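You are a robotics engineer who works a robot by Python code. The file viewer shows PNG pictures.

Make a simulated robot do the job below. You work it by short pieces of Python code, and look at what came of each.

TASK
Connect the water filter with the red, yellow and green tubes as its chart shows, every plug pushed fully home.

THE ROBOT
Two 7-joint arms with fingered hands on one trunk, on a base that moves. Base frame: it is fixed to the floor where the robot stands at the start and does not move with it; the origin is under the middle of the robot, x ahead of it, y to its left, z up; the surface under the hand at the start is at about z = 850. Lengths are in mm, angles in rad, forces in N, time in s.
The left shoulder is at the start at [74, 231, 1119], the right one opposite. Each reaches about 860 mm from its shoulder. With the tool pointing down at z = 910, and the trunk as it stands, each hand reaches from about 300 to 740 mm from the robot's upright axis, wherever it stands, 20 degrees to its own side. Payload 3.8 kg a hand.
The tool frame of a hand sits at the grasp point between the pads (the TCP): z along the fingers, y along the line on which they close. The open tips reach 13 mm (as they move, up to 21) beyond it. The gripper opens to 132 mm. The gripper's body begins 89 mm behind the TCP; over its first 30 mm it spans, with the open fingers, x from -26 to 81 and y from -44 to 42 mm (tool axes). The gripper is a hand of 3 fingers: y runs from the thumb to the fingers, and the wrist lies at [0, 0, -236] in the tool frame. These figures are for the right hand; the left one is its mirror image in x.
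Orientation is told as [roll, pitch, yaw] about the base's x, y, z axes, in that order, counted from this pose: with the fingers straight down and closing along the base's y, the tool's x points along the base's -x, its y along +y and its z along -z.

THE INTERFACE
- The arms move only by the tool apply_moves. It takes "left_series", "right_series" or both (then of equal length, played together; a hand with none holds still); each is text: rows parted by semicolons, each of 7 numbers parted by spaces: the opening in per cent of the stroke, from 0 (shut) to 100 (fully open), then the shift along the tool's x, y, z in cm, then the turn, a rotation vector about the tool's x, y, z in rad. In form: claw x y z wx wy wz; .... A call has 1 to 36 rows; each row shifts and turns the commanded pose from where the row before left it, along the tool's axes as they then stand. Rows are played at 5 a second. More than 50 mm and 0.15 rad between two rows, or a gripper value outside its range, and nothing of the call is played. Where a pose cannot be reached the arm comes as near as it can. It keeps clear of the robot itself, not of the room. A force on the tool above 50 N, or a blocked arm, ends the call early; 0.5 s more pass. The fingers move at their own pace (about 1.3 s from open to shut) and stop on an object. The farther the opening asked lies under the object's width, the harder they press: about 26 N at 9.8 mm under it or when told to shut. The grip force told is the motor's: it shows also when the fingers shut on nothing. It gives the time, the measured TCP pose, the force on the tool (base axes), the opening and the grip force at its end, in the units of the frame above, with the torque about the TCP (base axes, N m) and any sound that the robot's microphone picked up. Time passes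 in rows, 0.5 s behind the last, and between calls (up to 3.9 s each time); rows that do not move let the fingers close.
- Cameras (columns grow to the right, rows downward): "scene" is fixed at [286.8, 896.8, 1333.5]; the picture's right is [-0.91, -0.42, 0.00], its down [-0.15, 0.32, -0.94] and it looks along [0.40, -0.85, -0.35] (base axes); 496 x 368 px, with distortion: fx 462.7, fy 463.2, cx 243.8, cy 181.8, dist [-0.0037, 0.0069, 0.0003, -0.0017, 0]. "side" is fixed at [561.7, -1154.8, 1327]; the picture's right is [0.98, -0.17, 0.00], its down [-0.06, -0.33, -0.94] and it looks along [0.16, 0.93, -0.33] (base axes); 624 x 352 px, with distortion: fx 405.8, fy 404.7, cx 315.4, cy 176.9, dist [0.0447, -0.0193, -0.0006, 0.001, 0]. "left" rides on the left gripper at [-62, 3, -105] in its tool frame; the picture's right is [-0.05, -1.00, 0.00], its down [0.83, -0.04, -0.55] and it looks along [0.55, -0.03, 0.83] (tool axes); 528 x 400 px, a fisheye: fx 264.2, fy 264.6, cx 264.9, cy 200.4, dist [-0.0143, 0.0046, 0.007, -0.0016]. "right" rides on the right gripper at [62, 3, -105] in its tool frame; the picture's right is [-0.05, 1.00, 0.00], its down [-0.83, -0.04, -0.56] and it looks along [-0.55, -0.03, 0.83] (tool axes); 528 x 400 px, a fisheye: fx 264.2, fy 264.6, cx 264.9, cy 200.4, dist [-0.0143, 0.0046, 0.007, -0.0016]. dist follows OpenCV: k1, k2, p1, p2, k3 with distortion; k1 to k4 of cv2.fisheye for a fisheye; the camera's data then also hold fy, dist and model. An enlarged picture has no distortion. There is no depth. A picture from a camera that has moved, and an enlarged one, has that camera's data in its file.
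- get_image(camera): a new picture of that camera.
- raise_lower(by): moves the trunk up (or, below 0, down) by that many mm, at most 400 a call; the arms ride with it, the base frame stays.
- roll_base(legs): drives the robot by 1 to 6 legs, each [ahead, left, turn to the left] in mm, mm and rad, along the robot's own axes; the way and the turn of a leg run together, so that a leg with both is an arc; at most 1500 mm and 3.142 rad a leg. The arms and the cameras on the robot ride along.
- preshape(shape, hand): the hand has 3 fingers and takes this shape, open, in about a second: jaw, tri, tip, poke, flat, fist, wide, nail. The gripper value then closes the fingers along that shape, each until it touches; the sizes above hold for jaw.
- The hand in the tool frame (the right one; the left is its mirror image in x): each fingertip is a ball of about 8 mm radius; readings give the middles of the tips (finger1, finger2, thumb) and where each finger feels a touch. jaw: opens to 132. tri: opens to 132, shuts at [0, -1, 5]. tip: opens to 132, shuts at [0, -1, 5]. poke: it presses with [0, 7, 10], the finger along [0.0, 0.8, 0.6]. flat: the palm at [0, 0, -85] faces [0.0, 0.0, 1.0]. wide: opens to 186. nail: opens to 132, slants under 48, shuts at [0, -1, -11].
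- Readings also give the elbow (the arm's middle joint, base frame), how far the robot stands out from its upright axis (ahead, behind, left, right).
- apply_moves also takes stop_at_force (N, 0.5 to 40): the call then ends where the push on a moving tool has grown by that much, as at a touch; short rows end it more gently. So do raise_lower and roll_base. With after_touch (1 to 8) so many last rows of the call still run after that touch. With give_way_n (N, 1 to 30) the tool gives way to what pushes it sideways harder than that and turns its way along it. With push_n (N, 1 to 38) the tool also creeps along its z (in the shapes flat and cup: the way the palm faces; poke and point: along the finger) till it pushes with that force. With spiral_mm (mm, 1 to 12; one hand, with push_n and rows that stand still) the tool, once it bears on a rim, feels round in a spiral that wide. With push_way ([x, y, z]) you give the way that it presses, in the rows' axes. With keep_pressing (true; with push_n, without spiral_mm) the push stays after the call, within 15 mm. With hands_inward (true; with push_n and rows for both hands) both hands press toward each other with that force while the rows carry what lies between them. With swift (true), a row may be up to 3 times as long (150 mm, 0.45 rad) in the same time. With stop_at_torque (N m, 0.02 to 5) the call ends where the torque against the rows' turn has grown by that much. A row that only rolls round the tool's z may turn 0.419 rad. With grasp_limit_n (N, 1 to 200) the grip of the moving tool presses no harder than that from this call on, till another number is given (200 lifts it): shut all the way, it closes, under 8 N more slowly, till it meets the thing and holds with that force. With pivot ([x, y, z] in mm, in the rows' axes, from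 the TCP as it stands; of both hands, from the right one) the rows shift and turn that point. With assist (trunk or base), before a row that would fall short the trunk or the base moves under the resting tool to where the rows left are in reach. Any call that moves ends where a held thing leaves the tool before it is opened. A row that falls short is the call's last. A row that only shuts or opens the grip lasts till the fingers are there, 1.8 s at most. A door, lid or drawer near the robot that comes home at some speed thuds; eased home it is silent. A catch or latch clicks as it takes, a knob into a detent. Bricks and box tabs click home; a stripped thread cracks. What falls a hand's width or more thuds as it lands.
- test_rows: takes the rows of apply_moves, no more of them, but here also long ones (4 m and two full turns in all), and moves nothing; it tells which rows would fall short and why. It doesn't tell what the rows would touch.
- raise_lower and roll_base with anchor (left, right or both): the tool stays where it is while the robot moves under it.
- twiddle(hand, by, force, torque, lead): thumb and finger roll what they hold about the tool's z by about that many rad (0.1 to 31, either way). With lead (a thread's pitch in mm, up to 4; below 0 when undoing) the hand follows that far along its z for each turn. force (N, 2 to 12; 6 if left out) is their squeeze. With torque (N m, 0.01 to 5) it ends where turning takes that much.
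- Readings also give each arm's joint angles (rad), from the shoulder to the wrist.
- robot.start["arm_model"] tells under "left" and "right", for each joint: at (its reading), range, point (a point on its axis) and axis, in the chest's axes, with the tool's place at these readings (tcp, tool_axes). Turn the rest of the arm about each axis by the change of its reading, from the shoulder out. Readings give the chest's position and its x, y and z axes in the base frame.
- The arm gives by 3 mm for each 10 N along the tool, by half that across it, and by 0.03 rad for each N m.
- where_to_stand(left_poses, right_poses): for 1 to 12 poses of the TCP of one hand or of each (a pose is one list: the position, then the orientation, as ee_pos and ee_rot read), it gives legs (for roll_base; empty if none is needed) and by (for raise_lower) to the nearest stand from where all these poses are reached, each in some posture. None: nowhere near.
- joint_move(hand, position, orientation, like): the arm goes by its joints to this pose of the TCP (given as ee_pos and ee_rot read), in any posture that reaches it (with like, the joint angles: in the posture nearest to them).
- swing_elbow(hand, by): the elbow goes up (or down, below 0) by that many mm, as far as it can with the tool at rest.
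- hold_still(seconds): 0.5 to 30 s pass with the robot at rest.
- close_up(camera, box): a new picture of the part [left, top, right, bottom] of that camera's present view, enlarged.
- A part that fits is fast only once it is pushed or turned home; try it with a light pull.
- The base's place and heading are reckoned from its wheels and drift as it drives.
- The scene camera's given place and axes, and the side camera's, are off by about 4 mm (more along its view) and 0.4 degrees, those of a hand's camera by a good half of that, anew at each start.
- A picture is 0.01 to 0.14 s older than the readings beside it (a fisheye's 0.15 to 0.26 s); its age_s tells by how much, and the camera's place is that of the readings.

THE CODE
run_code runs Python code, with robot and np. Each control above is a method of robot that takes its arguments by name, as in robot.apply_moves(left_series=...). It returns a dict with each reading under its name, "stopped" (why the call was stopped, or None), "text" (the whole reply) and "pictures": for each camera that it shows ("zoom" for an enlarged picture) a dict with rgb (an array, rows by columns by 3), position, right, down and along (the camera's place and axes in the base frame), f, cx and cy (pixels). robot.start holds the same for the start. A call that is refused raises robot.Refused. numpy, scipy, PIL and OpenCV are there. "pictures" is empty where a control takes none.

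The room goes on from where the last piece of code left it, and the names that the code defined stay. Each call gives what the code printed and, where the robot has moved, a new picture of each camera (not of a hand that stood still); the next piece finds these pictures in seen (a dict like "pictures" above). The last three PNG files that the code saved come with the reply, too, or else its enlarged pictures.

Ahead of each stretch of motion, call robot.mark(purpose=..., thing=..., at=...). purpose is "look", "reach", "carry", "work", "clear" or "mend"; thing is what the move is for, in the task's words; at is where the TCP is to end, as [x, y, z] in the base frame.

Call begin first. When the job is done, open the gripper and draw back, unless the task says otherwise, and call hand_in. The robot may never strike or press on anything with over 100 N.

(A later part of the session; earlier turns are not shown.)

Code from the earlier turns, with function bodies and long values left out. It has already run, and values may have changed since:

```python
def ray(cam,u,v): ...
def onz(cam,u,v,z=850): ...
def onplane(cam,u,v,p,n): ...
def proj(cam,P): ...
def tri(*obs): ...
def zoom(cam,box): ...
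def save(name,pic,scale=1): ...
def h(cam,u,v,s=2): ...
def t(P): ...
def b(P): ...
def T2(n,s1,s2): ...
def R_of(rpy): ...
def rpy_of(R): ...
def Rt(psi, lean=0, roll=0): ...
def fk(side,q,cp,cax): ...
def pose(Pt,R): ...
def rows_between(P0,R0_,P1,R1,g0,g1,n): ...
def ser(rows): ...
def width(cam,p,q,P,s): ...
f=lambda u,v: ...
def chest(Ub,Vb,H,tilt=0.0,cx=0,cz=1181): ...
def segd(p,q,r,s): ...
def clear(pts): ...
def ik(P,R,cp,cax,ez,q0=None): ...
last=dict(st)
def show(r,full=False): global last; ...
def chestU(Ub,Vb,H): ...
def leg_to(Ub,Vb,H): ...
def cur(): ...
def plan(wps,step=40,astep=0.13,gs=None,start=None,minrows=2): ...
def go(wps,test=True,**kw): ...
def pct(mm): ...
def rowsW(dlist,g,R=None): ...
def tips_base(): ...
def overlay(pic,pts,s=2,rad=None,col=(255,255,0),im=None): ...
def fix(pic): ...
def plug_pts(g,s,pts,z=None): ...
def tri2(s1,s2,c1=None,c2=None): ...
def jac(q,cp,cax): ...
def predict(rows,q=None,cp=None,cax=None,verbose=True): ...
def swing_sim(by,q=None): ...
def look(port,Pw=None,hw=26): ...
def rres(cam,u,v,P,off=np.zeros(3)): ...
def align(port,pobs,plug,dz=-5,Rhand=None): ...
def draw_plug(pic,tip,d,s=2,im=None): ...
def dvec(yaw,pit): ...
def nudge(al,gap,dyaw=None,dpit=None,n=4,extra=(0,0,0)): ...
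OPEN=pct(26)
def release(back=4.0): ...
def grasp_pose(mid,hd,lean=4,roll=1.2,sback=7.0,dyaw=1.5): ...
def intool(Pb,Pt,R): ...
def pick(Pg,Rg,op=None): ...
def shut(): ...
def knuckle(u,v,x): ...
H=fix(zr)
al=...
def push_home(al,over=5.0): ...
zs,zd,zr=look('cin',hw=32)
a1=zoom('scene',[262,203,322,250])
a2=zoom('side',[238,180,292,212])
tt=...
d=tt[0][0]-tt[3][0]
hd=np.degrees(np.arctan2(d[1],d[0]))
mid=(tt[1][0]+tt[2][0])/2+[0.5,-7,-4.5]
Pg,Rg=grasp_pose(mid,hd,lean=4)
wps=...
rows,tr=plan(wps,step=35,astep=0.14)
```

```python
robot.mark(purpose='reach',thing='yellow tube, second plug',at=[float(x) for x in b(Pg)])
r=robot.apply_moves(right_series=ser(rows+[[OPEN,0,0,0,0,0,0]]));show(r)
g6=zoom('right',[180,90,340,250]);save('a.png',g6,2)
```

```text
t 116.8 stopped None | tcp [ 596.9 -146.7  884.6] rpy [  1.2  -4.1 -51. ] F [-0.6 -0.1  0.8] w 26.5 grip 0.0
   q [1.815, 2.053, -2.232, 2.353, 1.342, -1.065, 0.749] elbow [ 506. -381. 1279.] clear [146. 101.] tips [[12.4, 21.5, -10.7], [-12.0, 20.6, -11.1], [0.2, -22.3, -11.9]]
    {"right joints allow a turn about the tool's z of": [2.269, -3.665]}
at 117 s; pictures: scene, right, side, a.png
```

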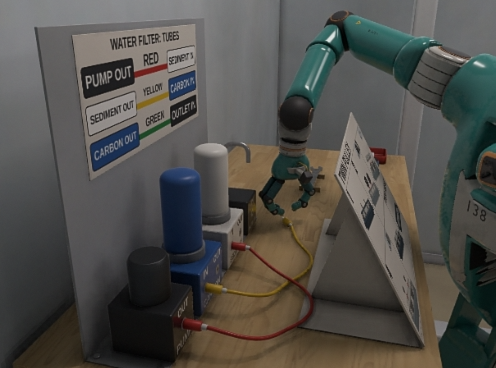

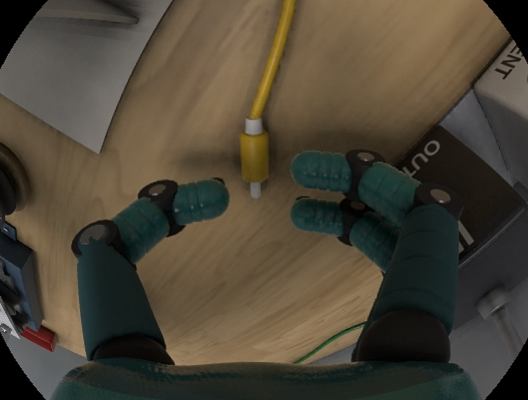

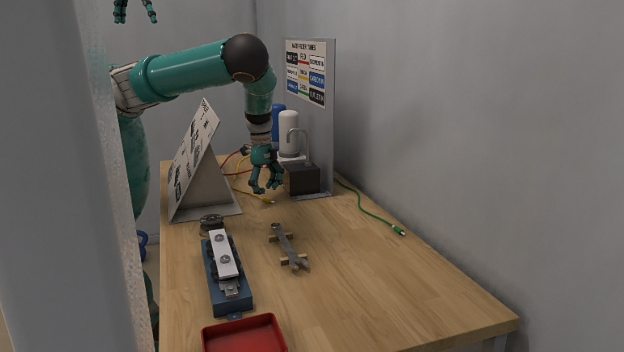

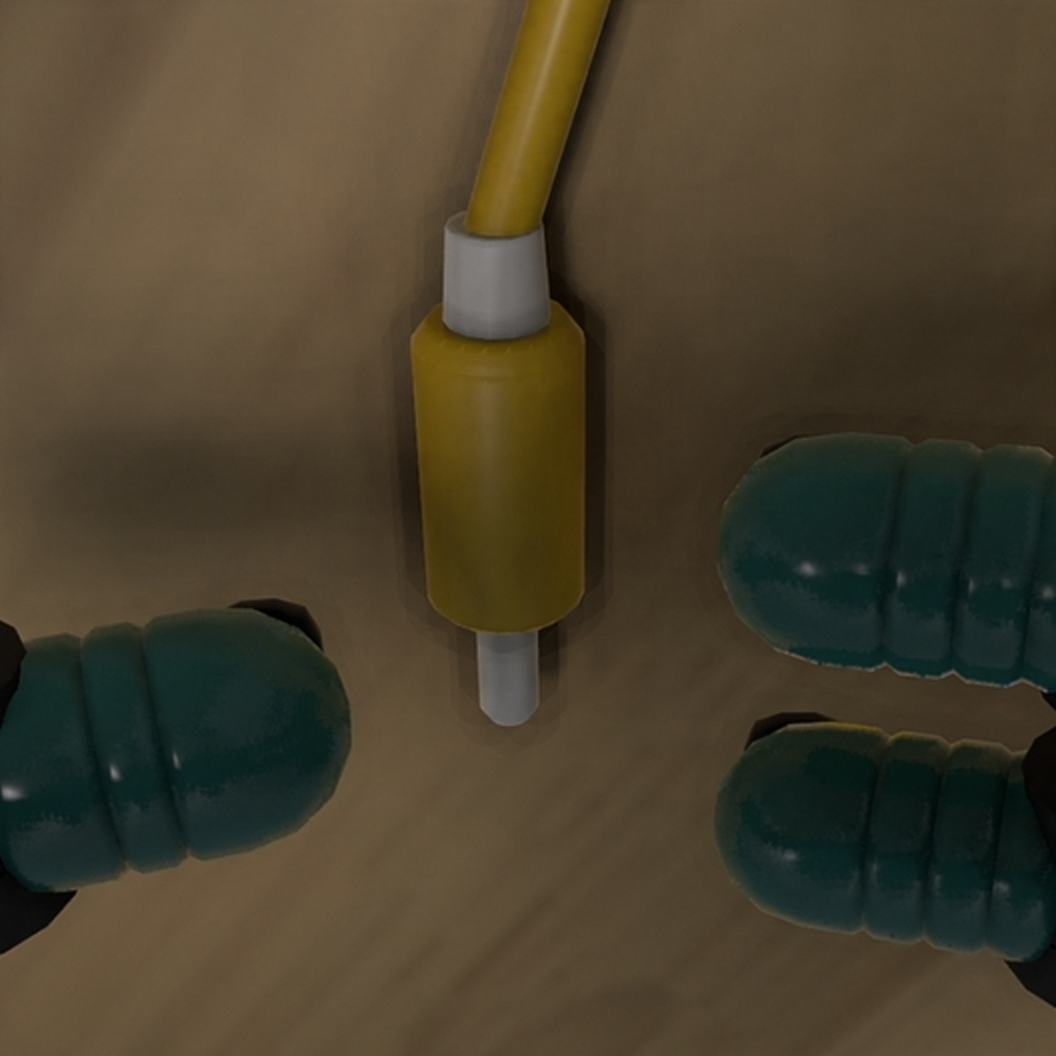

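```python
P=plug_pts(g6,2,[(509,703),(506,592),(498,345),(494,226)])
hd=np.degrees(np.arctan2(*(P[0]-P[3])[1::-1]))
Pg,Rg=grasp_pose((P[1]+P[2])/2,hd,lean=4,roll=0.8,sback=6.7);print(Pg)
r=pick(Pg,Rg)
if r['stopped'] and abs(last['right_ee_pos'][2]-847.7)<2.5: g8=shut()
else: save('a.png',zoom('right',[140,110,380,290]),2)
```

```text
[array([ 610., -169.]), array([ 602.3, -158.5]), array([ 587.6, -138.5]), array([ 581.5, -130.3])] heading -53.6
[ 592.4 -143.   847.7]
t 118.2 stopped None | tcp [ 591.1 -142.   849.2] rpy [  0.9  -3.8 -52.2] F [ 0.1 -0.  -0.2] w 26.5 grip 0.1
   q [1.738, 1.93, -2.293, 2.328, 1.248, -0.932, 0.89] elbow [ 535. -353. 1278.] clear [137.  96.] tips [[12.4, 21.5, -10.7], [-12.0, 20.6, -11.1], [0.2, -22.3, -11.9]]
    {"right joints allow a turn about the tool's z of": [2.094, -3.84]}
t 119.4 stopped stopped in row 4 (right hand): the force on the tool changed by as much as was asked; the commanded pose now lies on the row's line, as far along as the tool got | tcp [ 591.7 -140.7  849.4] rpy [  1.   -3.7 -52.3] F [0.4 0.7 1.1] w 26.1 grip 0.1
   q [1.733, 1.927, -2.292, 2.321, 1.25, -0.927, 0.888] elbow [ 534. -356. 1277.] clear [137.  97.] tips [[12.4, 21.5, -10.7], [-12.0, 20.6, -11.1], [0.2, -22.3, -11.9]]
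    {'right_touch': [[15.7, 16.1, -3.5], None, None], "right joints allow a turn about the tool's z of": [2.094, -3.84], 'stopped in row 4 (right hand)': "the force on the tool changed by as much as was asked; the commanded pose now lies on the row's line, as far along as the tool got"}
t 121.3 stopped None | tcp [ 590.8 -142.5  847.3] rpy [  0.9  -4.  -52.3] F [-0.8  0.6  2.8] w 7.9 grip 5.1
   q [1.731, 1.929, -2.293, 2.323, 1.246, -0.927, 0.888] elbow [ 534. -356. 1277.] clear [137.  97.] tips [[11.9, 8.8, -11.0], [-11.8, 11.8, -11.2], [0.2, -14.9, -12.1]]
    {'left_mean force': [0.27, 0.28, 0.16], 'right_mean force': [0.18, 0.24, 2.13], 'right_touch': [[9.1, 6.9, -7.1], [-10.9, 4.7, -10.6], [0.4, -8.2, -9.9]], "right joints allow a turn about the tool's z of": [2.094, -3.84]}
at 121 s; pictures: scene, right, side, a.png
```

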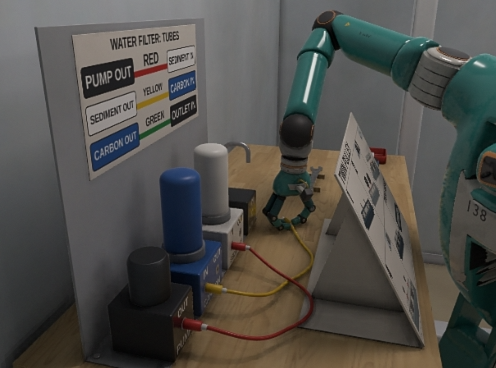

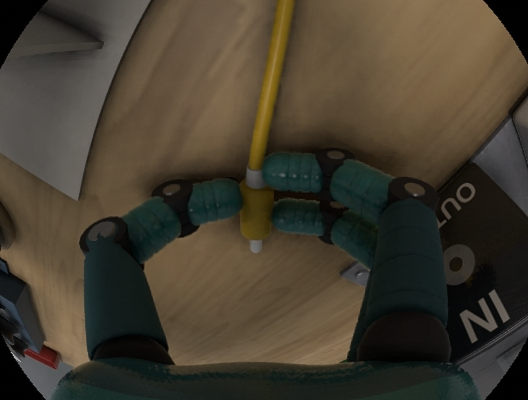

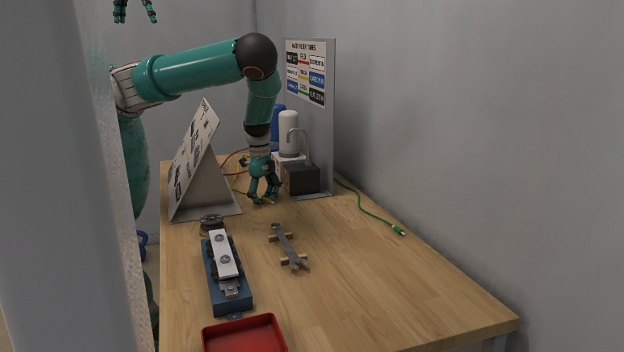

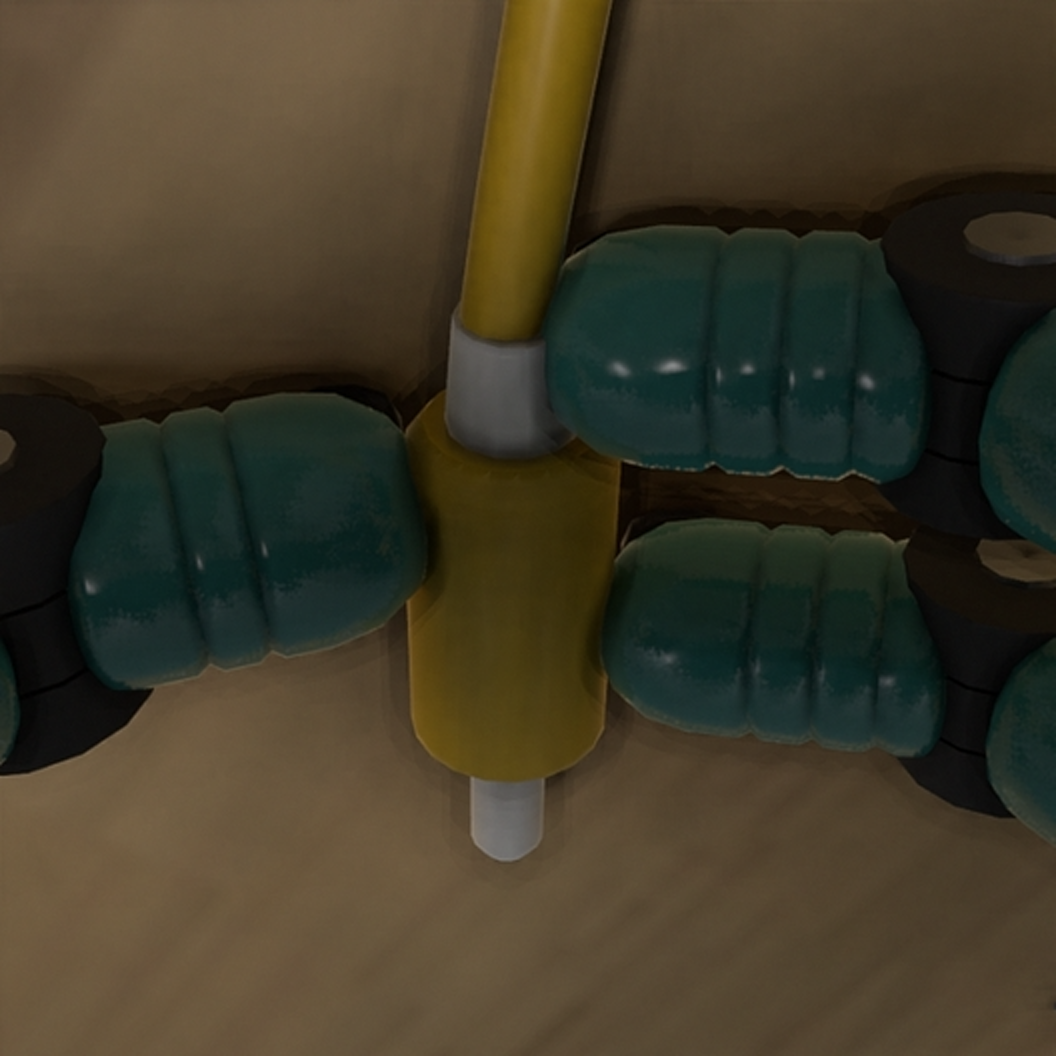

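```python
robot.mark(purpose='carry',thing='yellow tube, second plug to sediment OUT',at=[float(x) for x in b([618,0,885])])
Pc,Rc=cur()
wps=[(t(Pc)+[0,4,20],Rc,0),([596,-70,886],Rt(-22,4.5),0),([608,-12,886],Rt(1,5),0),([619,0.5,885],Rt(5.5,5),0)]
rows,tr=plan(wps,step=15,astep=0.13);print(len(rows));predict(rows)
r=robot.apply_moves(right_series=ser([[0]*7]*2+rows+[[0]*7]),grasp_limit_n=16);show(r)
zs,zd,zr=look('sout',hw=32)
```

```text
14
3 [ 593. -121.  877.] elbow [ 534. -355. 1279.] [139. 101.] 1.80 1.94 -2.23 2.36 1.33 -1.03 0.70
7 [599. -62. 885.] elbow [ 570. -304. 1288.] [132. 109.] 1.84 1.75 -2.18 2.31 1.38 -1.02 0.44
11 [611.  -9. 885.] elbow [ 592. -255. 1292.] [130. 118.] 1.85 1.58 -2.15 2.22 1.43 -0.97 0.15
13 [620.   0. 884.] elbow [ 595. -246. 1292.] [130. 128.] 1.84 1.55 -2.14 2.17 1.46 -0.96 0.07
t 125.0 stopped None | tcp [622.   -0.8 883.9] rpy [-0.2 -5.1  5.3] F [-0.8  0.6 -0.3] w 5.1 grip 16.0
   q [1.78, 1.564, -2.07, 2.171, 1.449, -0.984, 0.065] elbow [ 597. -252. 1288.] clear [126. 130.] tips [[11.8, 6.6, -10.7], [-12.6, 10.9, -10.6], [-0.6, -13.4, -12.3]]
    {'right_touch': [[4.7, 6.2, -11.0], [-11.4, 5.4, -11.5], [-0.9, -6.5, -10.7]], "right joints allow a turn about the tool's z of": [2.967, -2.967]}
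at 125 s; pictures: scene, right, side, a.png, b.png, c.png
```

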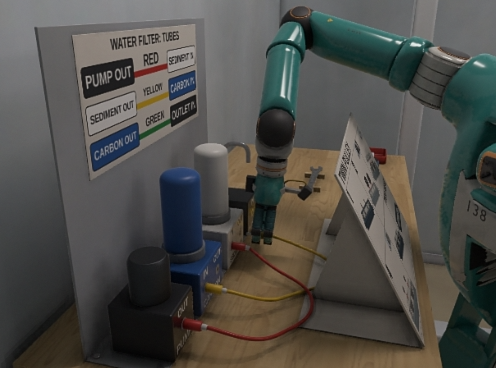

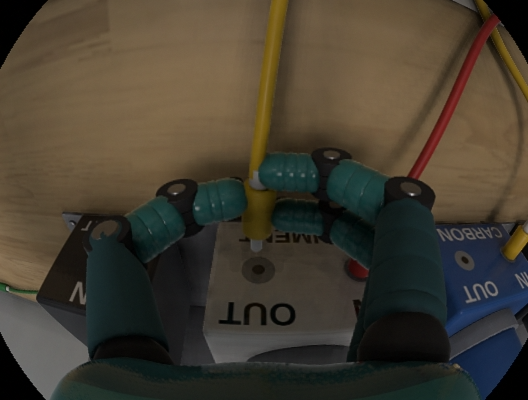

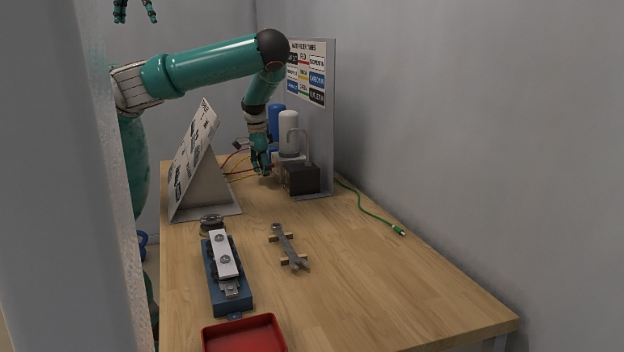

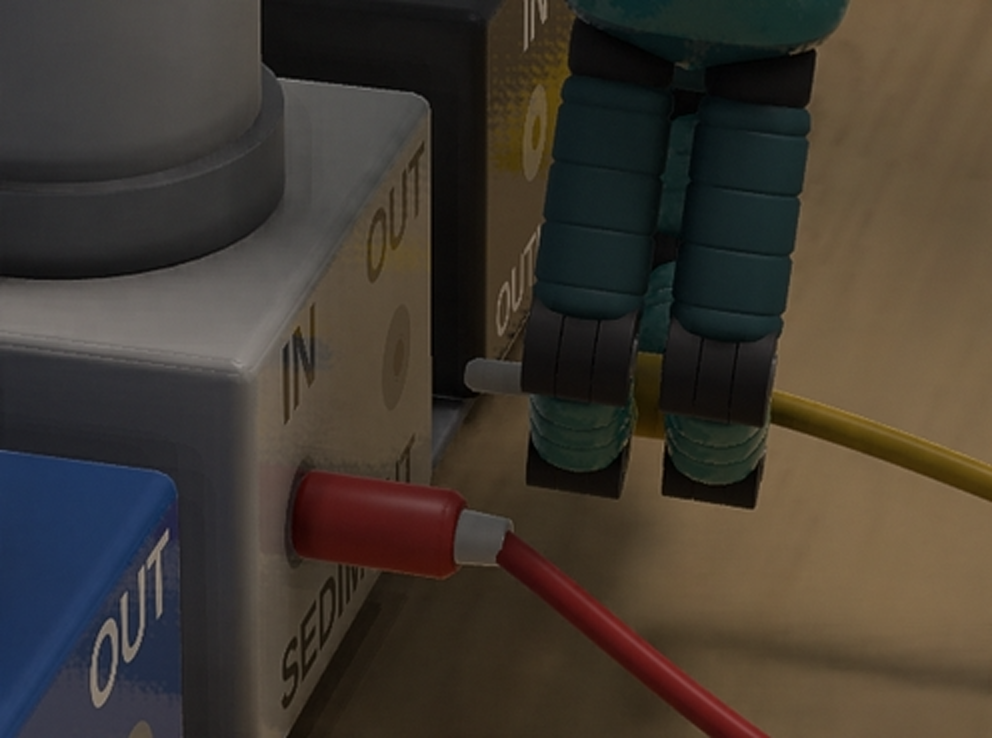

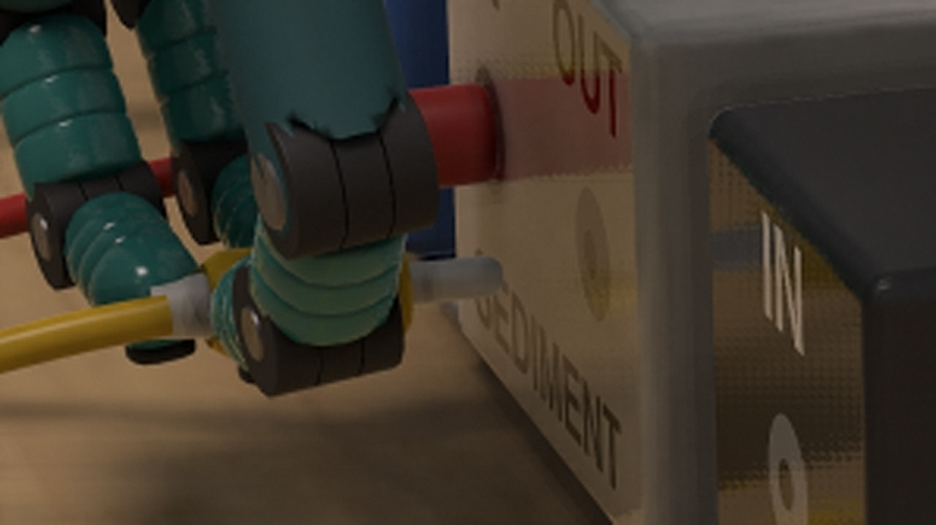

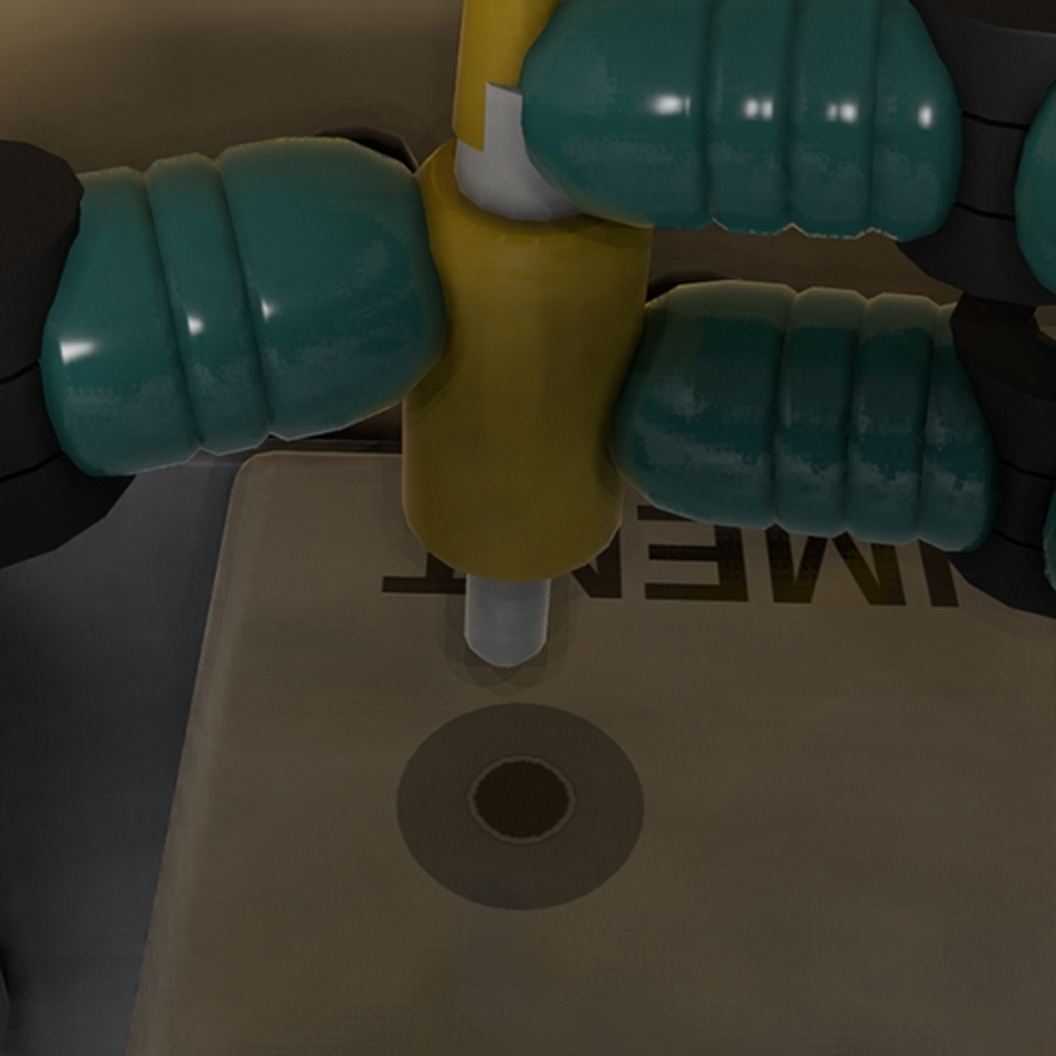

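```python
H=fix(zr)
al=align('sout',[h(H,522,800),h(zs,396,357),h(zd,593,254,1.5)],
  [(0,*h(H,505,636)),(14,*h(H,513,508)),(41,*h(H,531,190)),(0,*h(zs,467,374)),(0,*h(zd,499,274,1.5)),(14,*h(zd,408,282,1.5)),(41,*h(zd,213,304,1.5)),(50,*h(zd,160,310,1.5))])
robot.mark(purpose='work',thing='yellow tube plug into sediment OUT',at=[float(x) for x in b([649,0,886])])
r=nudge(al,4,dpit=-np.clip(al['pitch'],-2,1),n=3)
zs,zd,zr=look('sout',hw=32)
```

```text
tip-port [-13.6  -1.   -2.2] yaw -0.4 pitch -0.7 offset [-0.5 -5.2 -1.9] res [ 0.3  0.7  0.   0.2  0.4 -0.8 -0.3 -0.8 -0.1 -0.2  0.2  0.3  0.7  0.3
  0.7  0.2 -0.2  0.4  0.6 -0.1 -0.8 -0.1  0.1  0.2 -0.   0.2]
tip in tool [-34.3  -2.4  -8.6] port (robot) [669.1   1.  897.7]
t 125.9 stopped None | tcp [629.3   1.6 885.1] rpy [-0.2 -5.5  5.8] F [-0.9  0.4 -0.1] w 5.1 grip 16.0
   q [1.78, 1.567, -2.065, 2.152, 1.456, -0.986, 0.035] elbow [ 593. -251. 1287.] clear [126. 135.] tips [[11.8, 6.6, -10.7], [-12.6, 10.9, -10.6], [-0.6, -13.4, -12.3]]
    {'right_touch': [[5.0, 5.8, -11.1], [-10.7, 6.1, -10.7], [-1.2, -7.0, -11.1]], "right joints allow a turn about the tool's z of": [2.967, -2.967]}
aimed [631.8   0.  885.6]
at 126 s; pictures: scene, right, side, a.png, b.png, c.png
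```

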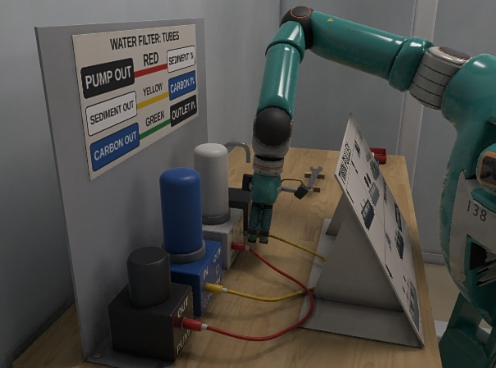

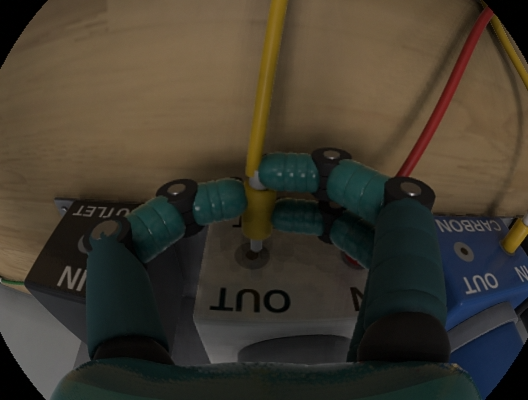

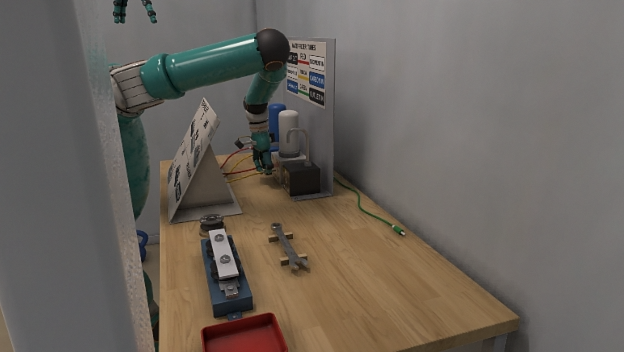

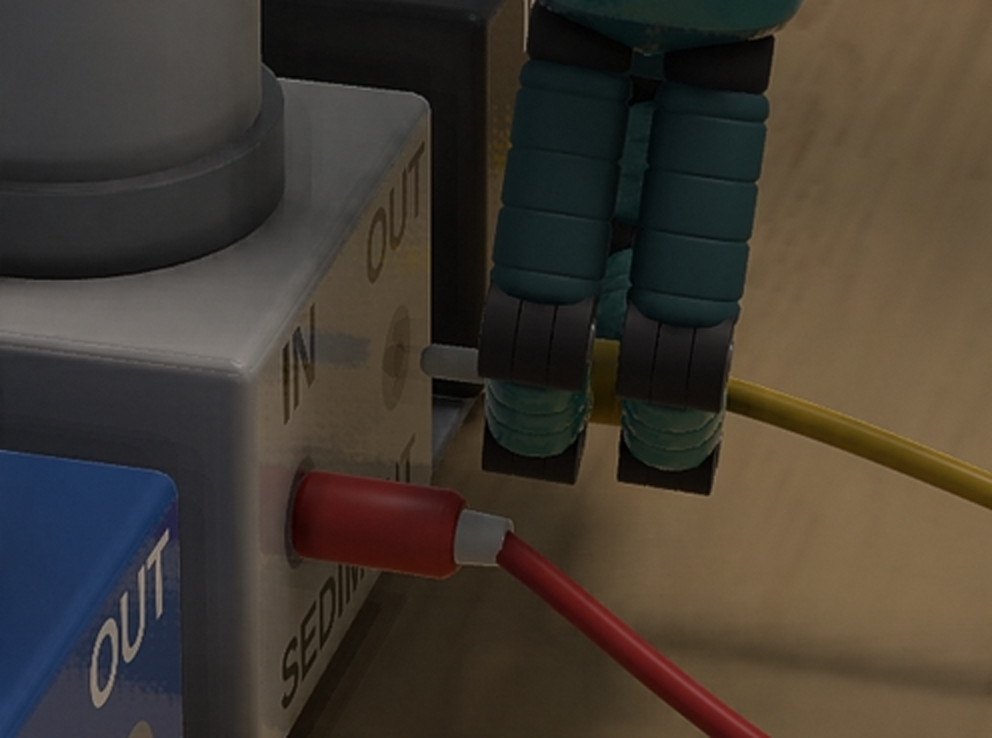

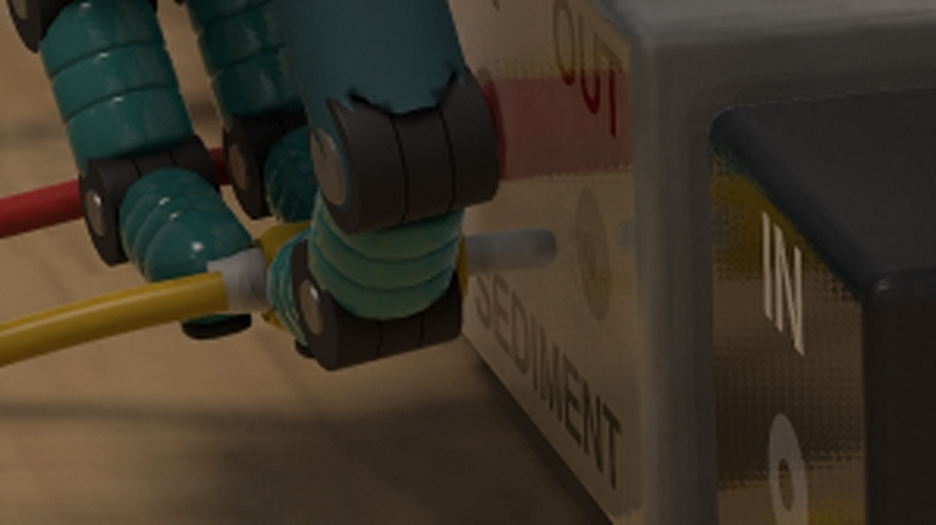

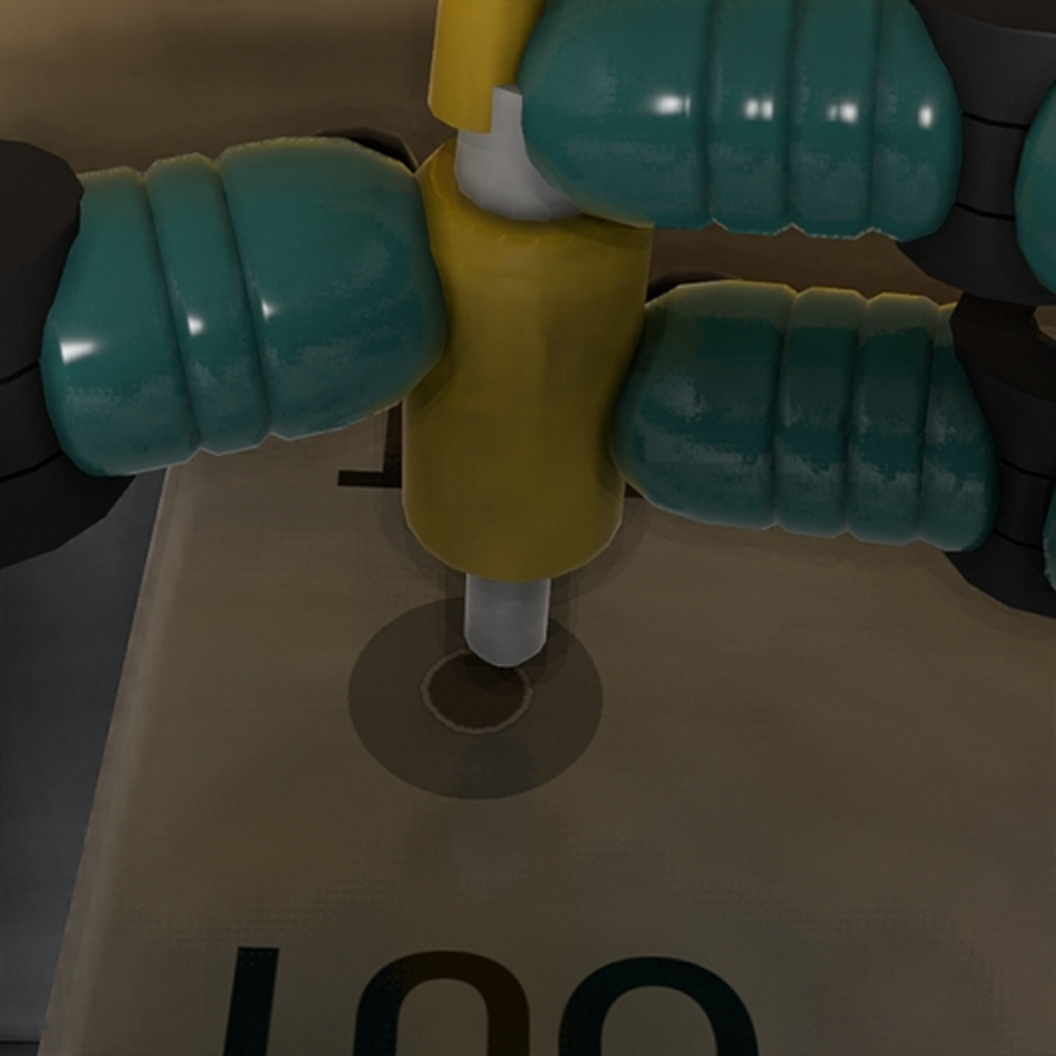

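```python
H=fix(zr)
al=align('sout',[h(H,477,690),h(zs,396,357),h(zd,593,254,1.5)],
  [(0,*h(H,505,636)),(14,*h(H,513,508)),(41,*h(H,531,190)),(0,*h(zs,424,359)),(0,*h(zd,553,246,1.5)),(14,*h(zd,464,255,1.5)),(41,*h(zd,268,277,1.5)),(50,*h(zd,214,284,1.5))])
d=al['d']
r=robot.apply_moves(right_series=ser(rowsW([[(-d[0]-2.5)/2,-d[1]/2,-d[2]/2]]*2,0)+[[0]*7]));show(r)
zs,zd,zr=look('sout',hw=32)
```

```text
tip-port [-5.4  1.8  0.8] yaw -0.4 pitch -0.1 offset [ 1.1 -7.3 -4.3] res [-0.2  0.6  0.3 -0.1  0.6 -0.4 -0.  -0.6  0.1 -0.1  0.1  0.1 -0.   0.3
  0.5  0.  -0.6  0.2  0.5 -0.  -0.8 -0.1  0.2 -0.1 -0.1  0. ]
tip in tool [-36.4  -5.4  -7.4] port (robot) [670.6  -1.9 895.2]
t 126.7 stopped None | tcp [633.3   0.  887.3] rpy [-0.2 -5.5  5.8] F [ 0.3  0.9 -1.4] w 5.1 grip 16.4
   q [1.778, 1.571, -2.065, 2.14, 1.461, -0.983, 0.017] elbow [ 593. -253. 1286.] clear [126. 139.] tips [[11.8, 6.6, -10.7], [-12.6, 10.9, -10.6], [-0.6, -13.4, -12.3]]
    {'right_touch': [[5.5, 5.7, -10.9], [-11.1, 5.8, -11.3], [-1.2, -7.1, -11.1]], "right joints allow a turn about the tool's z of": [2.967, -2.967]}
at 127 s; pictures: scene, right, side, a.png, b.png, c.png
```

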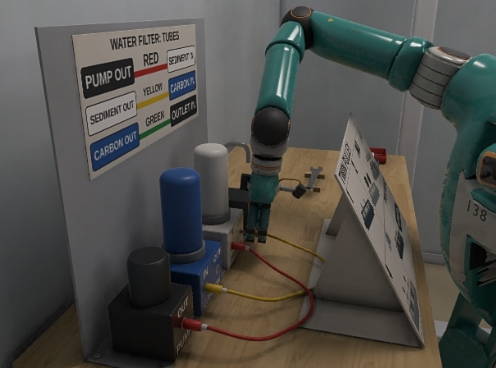

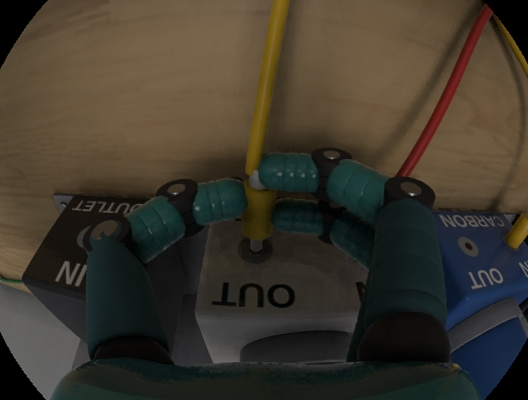

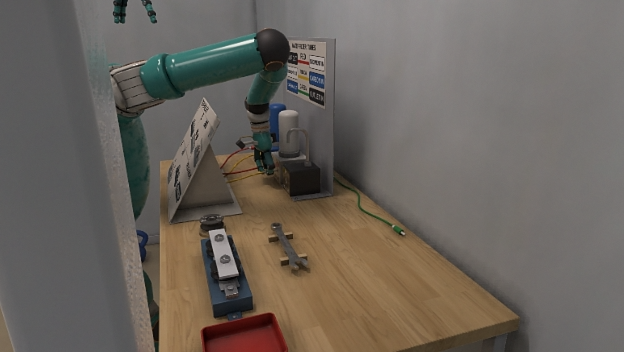

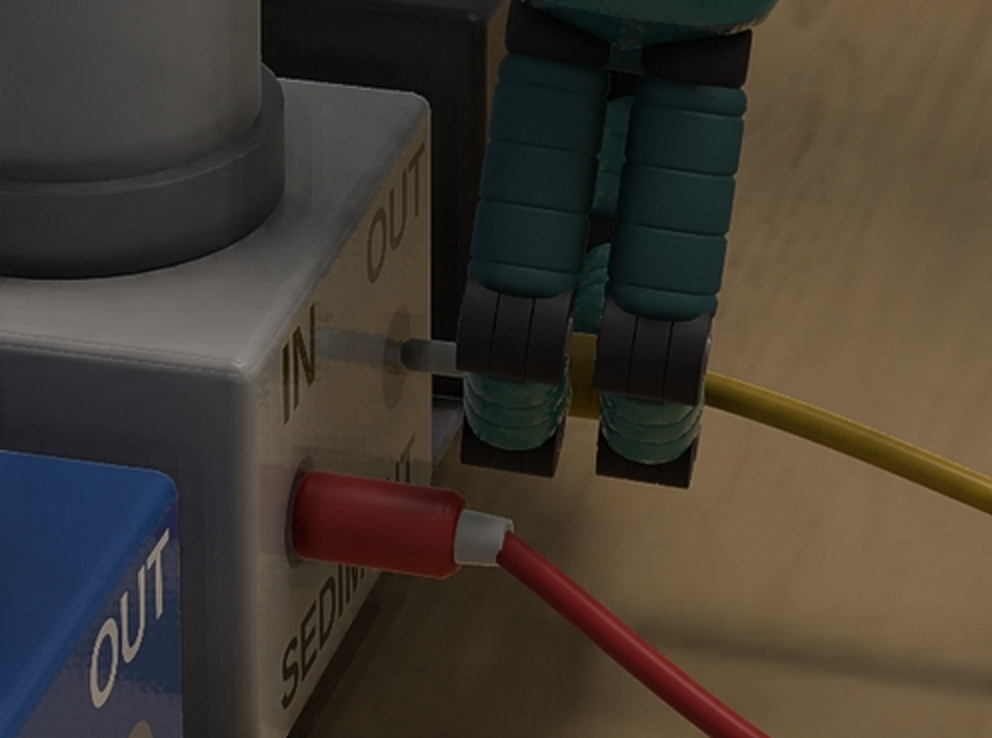

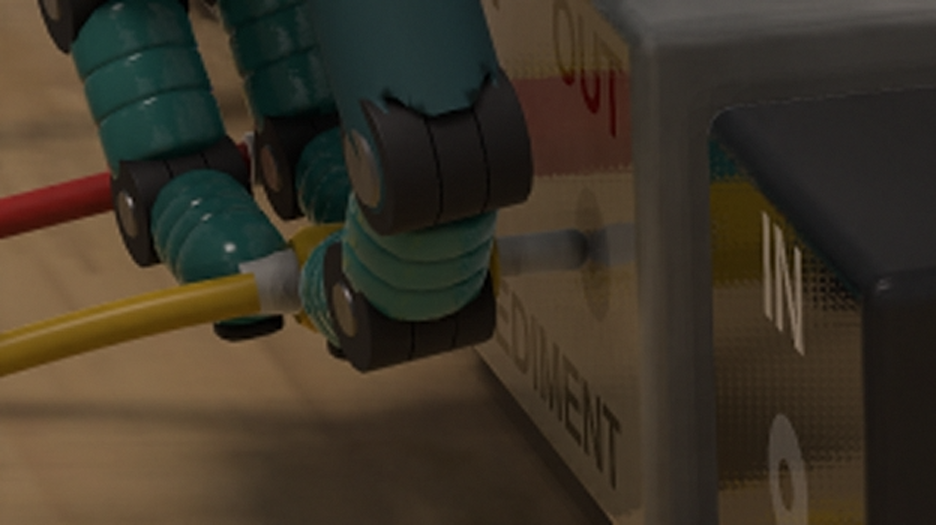

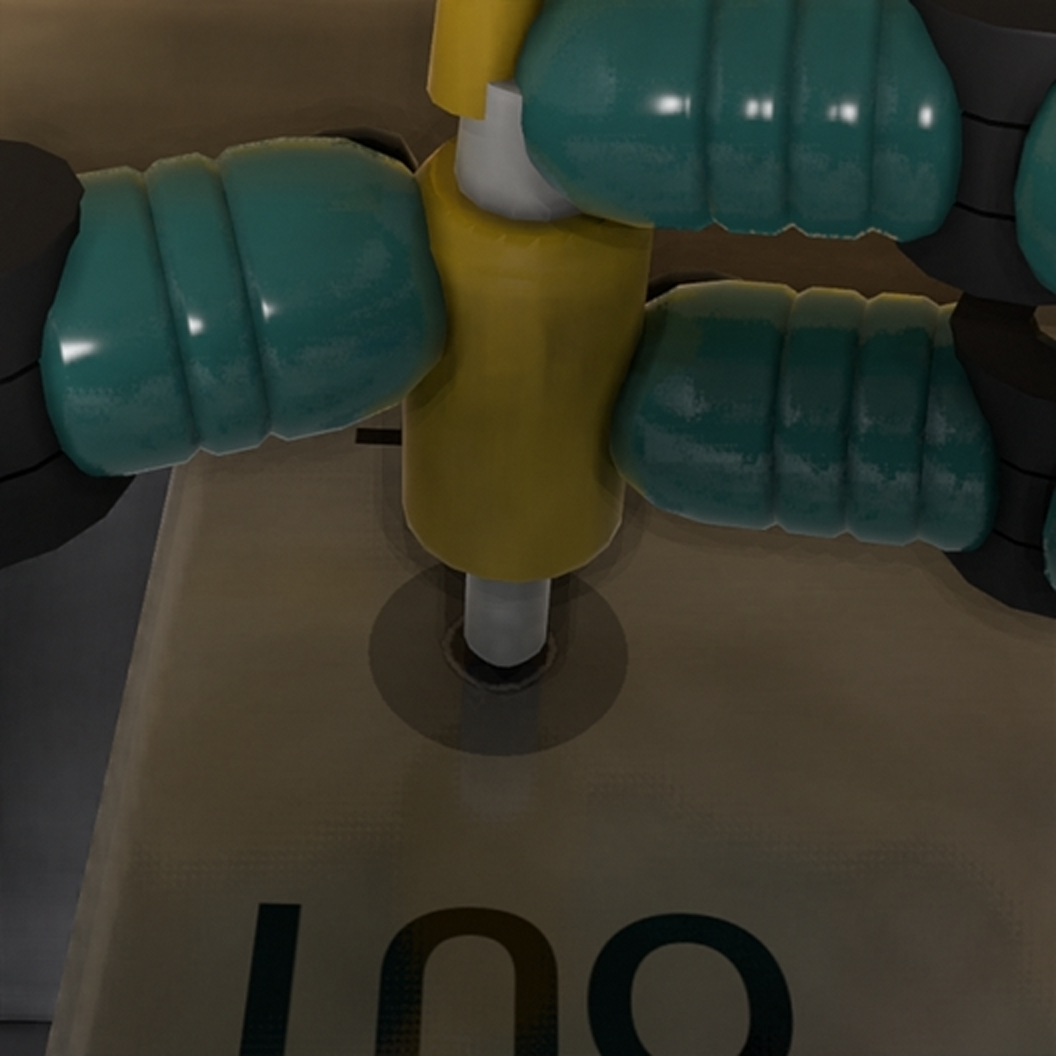

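```python
r=push_home(dict(d=np.array([-1.5,0.3,0.7])),over=5.5)
zs,zd,zr=look('sout',hw=32)
```

```text
t 129.9 stopped None | tcp [648.1  -1.9 885.6] rpy [-0.2 -5.4  5.8] F [-9.9 -0.4  0.2] w 4.9 grip 16.1
   q [1.766, 1.569, -2.056, 2.082, 1.497, -0.977, -0.051] elbow [ 597. -250. 1283.] clear [126. 152.] tips [[12.2, 7.8, -10.7], [-12.2, 10.6, -9.8], [-0.6, -13.4, -12.3]]
    {'right_touch': [[5.8, 6.2, -10.8], [-11.3, 5.8, -10.0], [-0.9, -7.2, -11.0]], "right joints allow a turn about the tool's z of": [2.967, -2.967], 'heard': 'snap'}
at 130 s; pictures: scene, right, side, a.png, b.png, c.png
```

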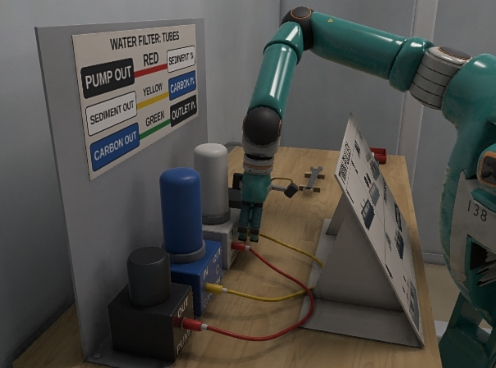

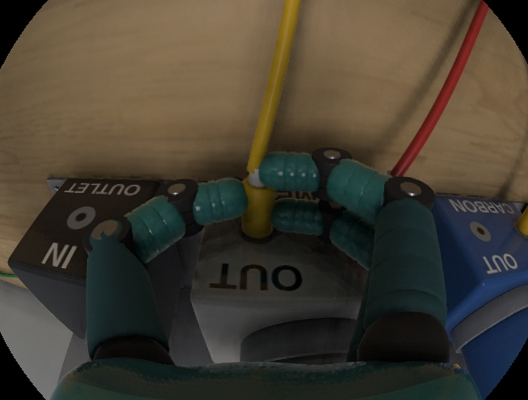

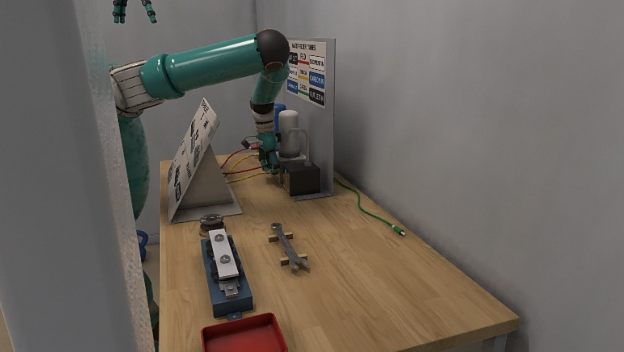

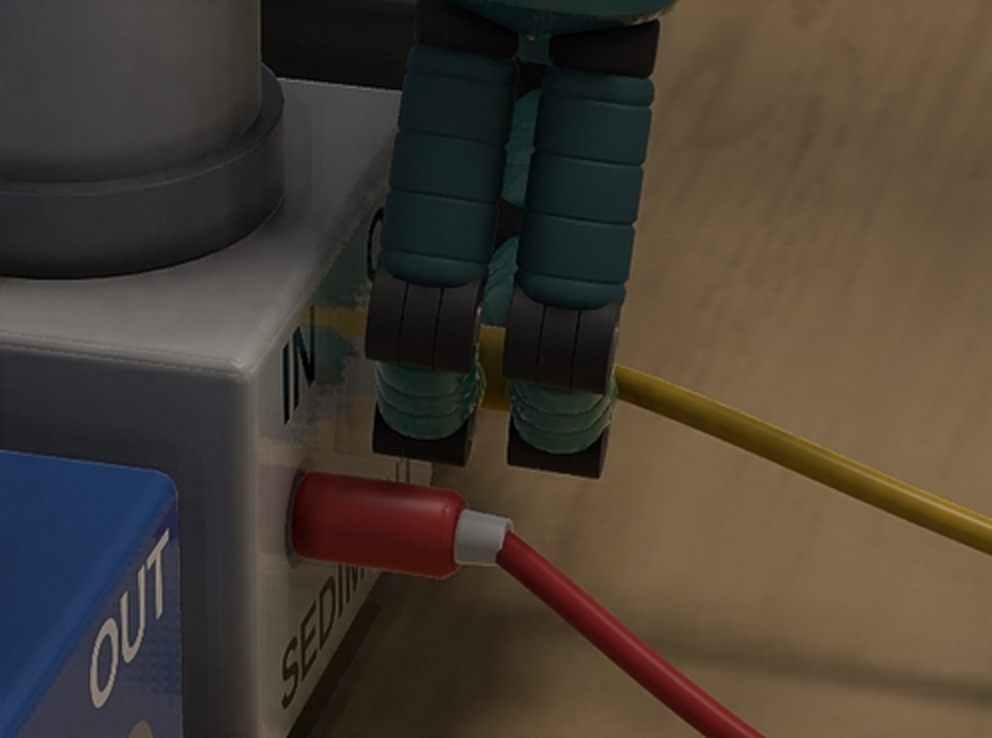

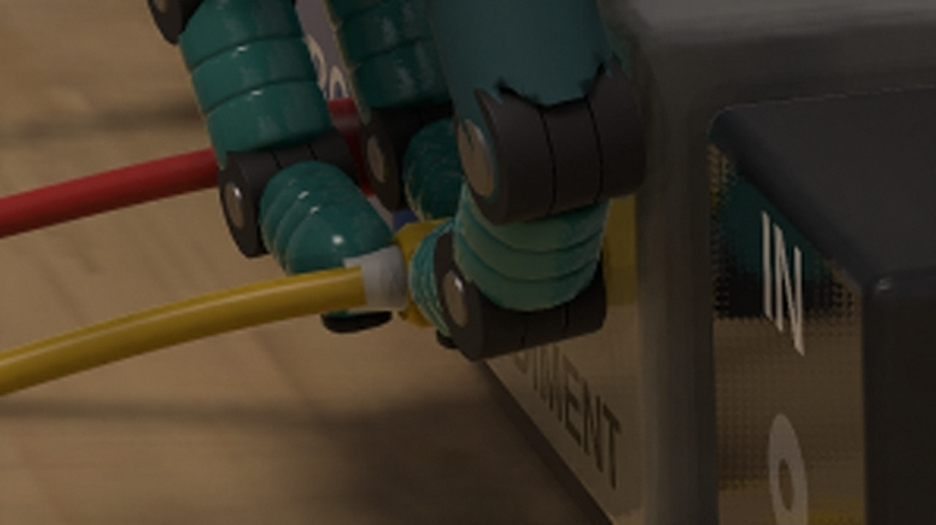

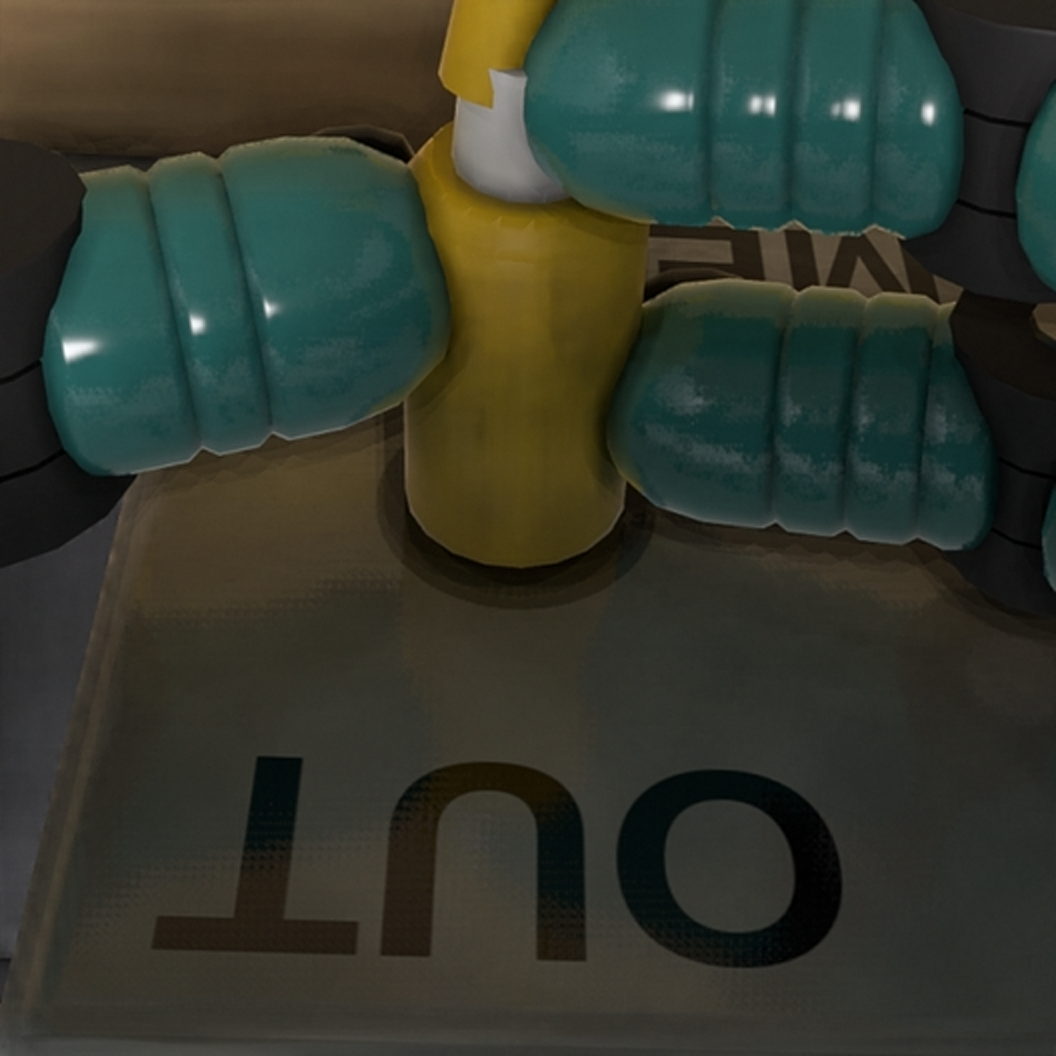

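```python
robot.mark(purpose='clear',thing='yellow tube plug in sediment OUT',at=[float(x) for x in b([608,-25,950])])
OPEN=pct(24.5)
release(4.5)
OPEN=pct(26)
r=go([([638,-3,922],Rt(5,5),pct(24.5)),([608,-30,950],Rt(-8,4),OPEN)],step=25)
robot.mark(purpose='reach',thing='green tube',at=[float(x) for x in b([824,-456,866])])
L=leg_to(118,-112,44.7);print(L)
r=robot.roll_base(legs=[L]);show(r);print(t(last['robot x, y, heading']),last['robot x, y, heading'])
W=pct(90)
wps=[([650,-310,955],Rt(-55,3),pct(50)),([760,-435,935],Rt(-86,2),W),([818,-455,897],Rt(-90,2),W)]
rows,tr=plan(wps,step=35,astep=0.14);print(len(rows));predict(rows)
print(robot.test_rows(right_series=ser(rows))['text'])
```

```text
t 131.1 stopped None | tcp [648.4  -1.2 884.9] rpy [-0.2 -5.5  5.8] F [-0.4 -0.4 -0.5] w 25.2 grip 0.0
   q [1.765, 1.567, -2.054, 2.086, 1.491, -0.977, -0.04] elbow [ 596. -250. 1286.] clear [127. 151.] tips [[11.9, 21.3, -10.7], [-12.4, 20.5, -11.1], [0.1, -21.4, -11.6]]
    {"right joints allow a turn about the tool's z of": [2.967, -2.967]}
t 132.8 stopped None | tcp [607.9 -30.  950.6] rpy [-0.2 -4.  -7.9] F [ 0.1 -1.1 -1. ] w 25.7 grip 0.1
   q [1.885, 1.761, -1.974, 2.276, 1.587, -1.194, 0.178] elbow [ 565. -304. 1298.] clear [139. 137.] tips [[11.9, 21.3, -10.7], [-12.4, 20.5, -11.1], [0.1, -21.4, -11.6]]
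    {"right joints allow a turn about the tool's z of": [2.793, -3.142]}
[-81.98833400636944, -85.005449095923, -0.009170906742999474]
t 134.6 stopped None | tcp [ 608.3 -155.1  949. ] rpy [-0.3 -4.1 -8.3] F [-0.   0.4 -0.4] w 25.7 grip 0.1
   q [1.885, 1.761, -1.974, 2.276, 1.587, -1.194, 0.178] elbow [ 566. -430. 1296.] clear [182. 138.] tips [[11.9, 21.3, -10.7], [-12.4, 20.5, -11.1], [0.1, -21.4, -11.6]]
[ 119.2 -115.5    0.9] [137.2, -93.4, 0.945]
15
3 [ 623. -243.  955.] elbow [ 509. -502. 1281.] [196. 159.] 1.88 2.05 -1.99 2.28 1.59 -1.27 0.36
7 [ 670. -344.  954.] elbow [ 462. -540. 1269.] [200. 242.] 1.84 2.24 -2.01 2.06 1.64 -1.31 0.43
11 [ 766. -437.  933.] elbow [ 498. -514. 1274.] [197. 326.] 1.83 2.09 -2.19 1.51 1.85 -1.19 0.35
14 [ 819. -455.  897.] elbow [ 555. -455. 1273.] [183. 305.] 1.71 1.82 -2.40 1.15 2.24 -1.02 0.13
every row is in reach
right fingertips at the last pose, as now bent (base frame): [[903.0, -292.0, 908.0], [908.0, -316.0, 909.0], [863.0, -311.0, 909.0]]
at 135 s; pictures: scene, right, left, side
```

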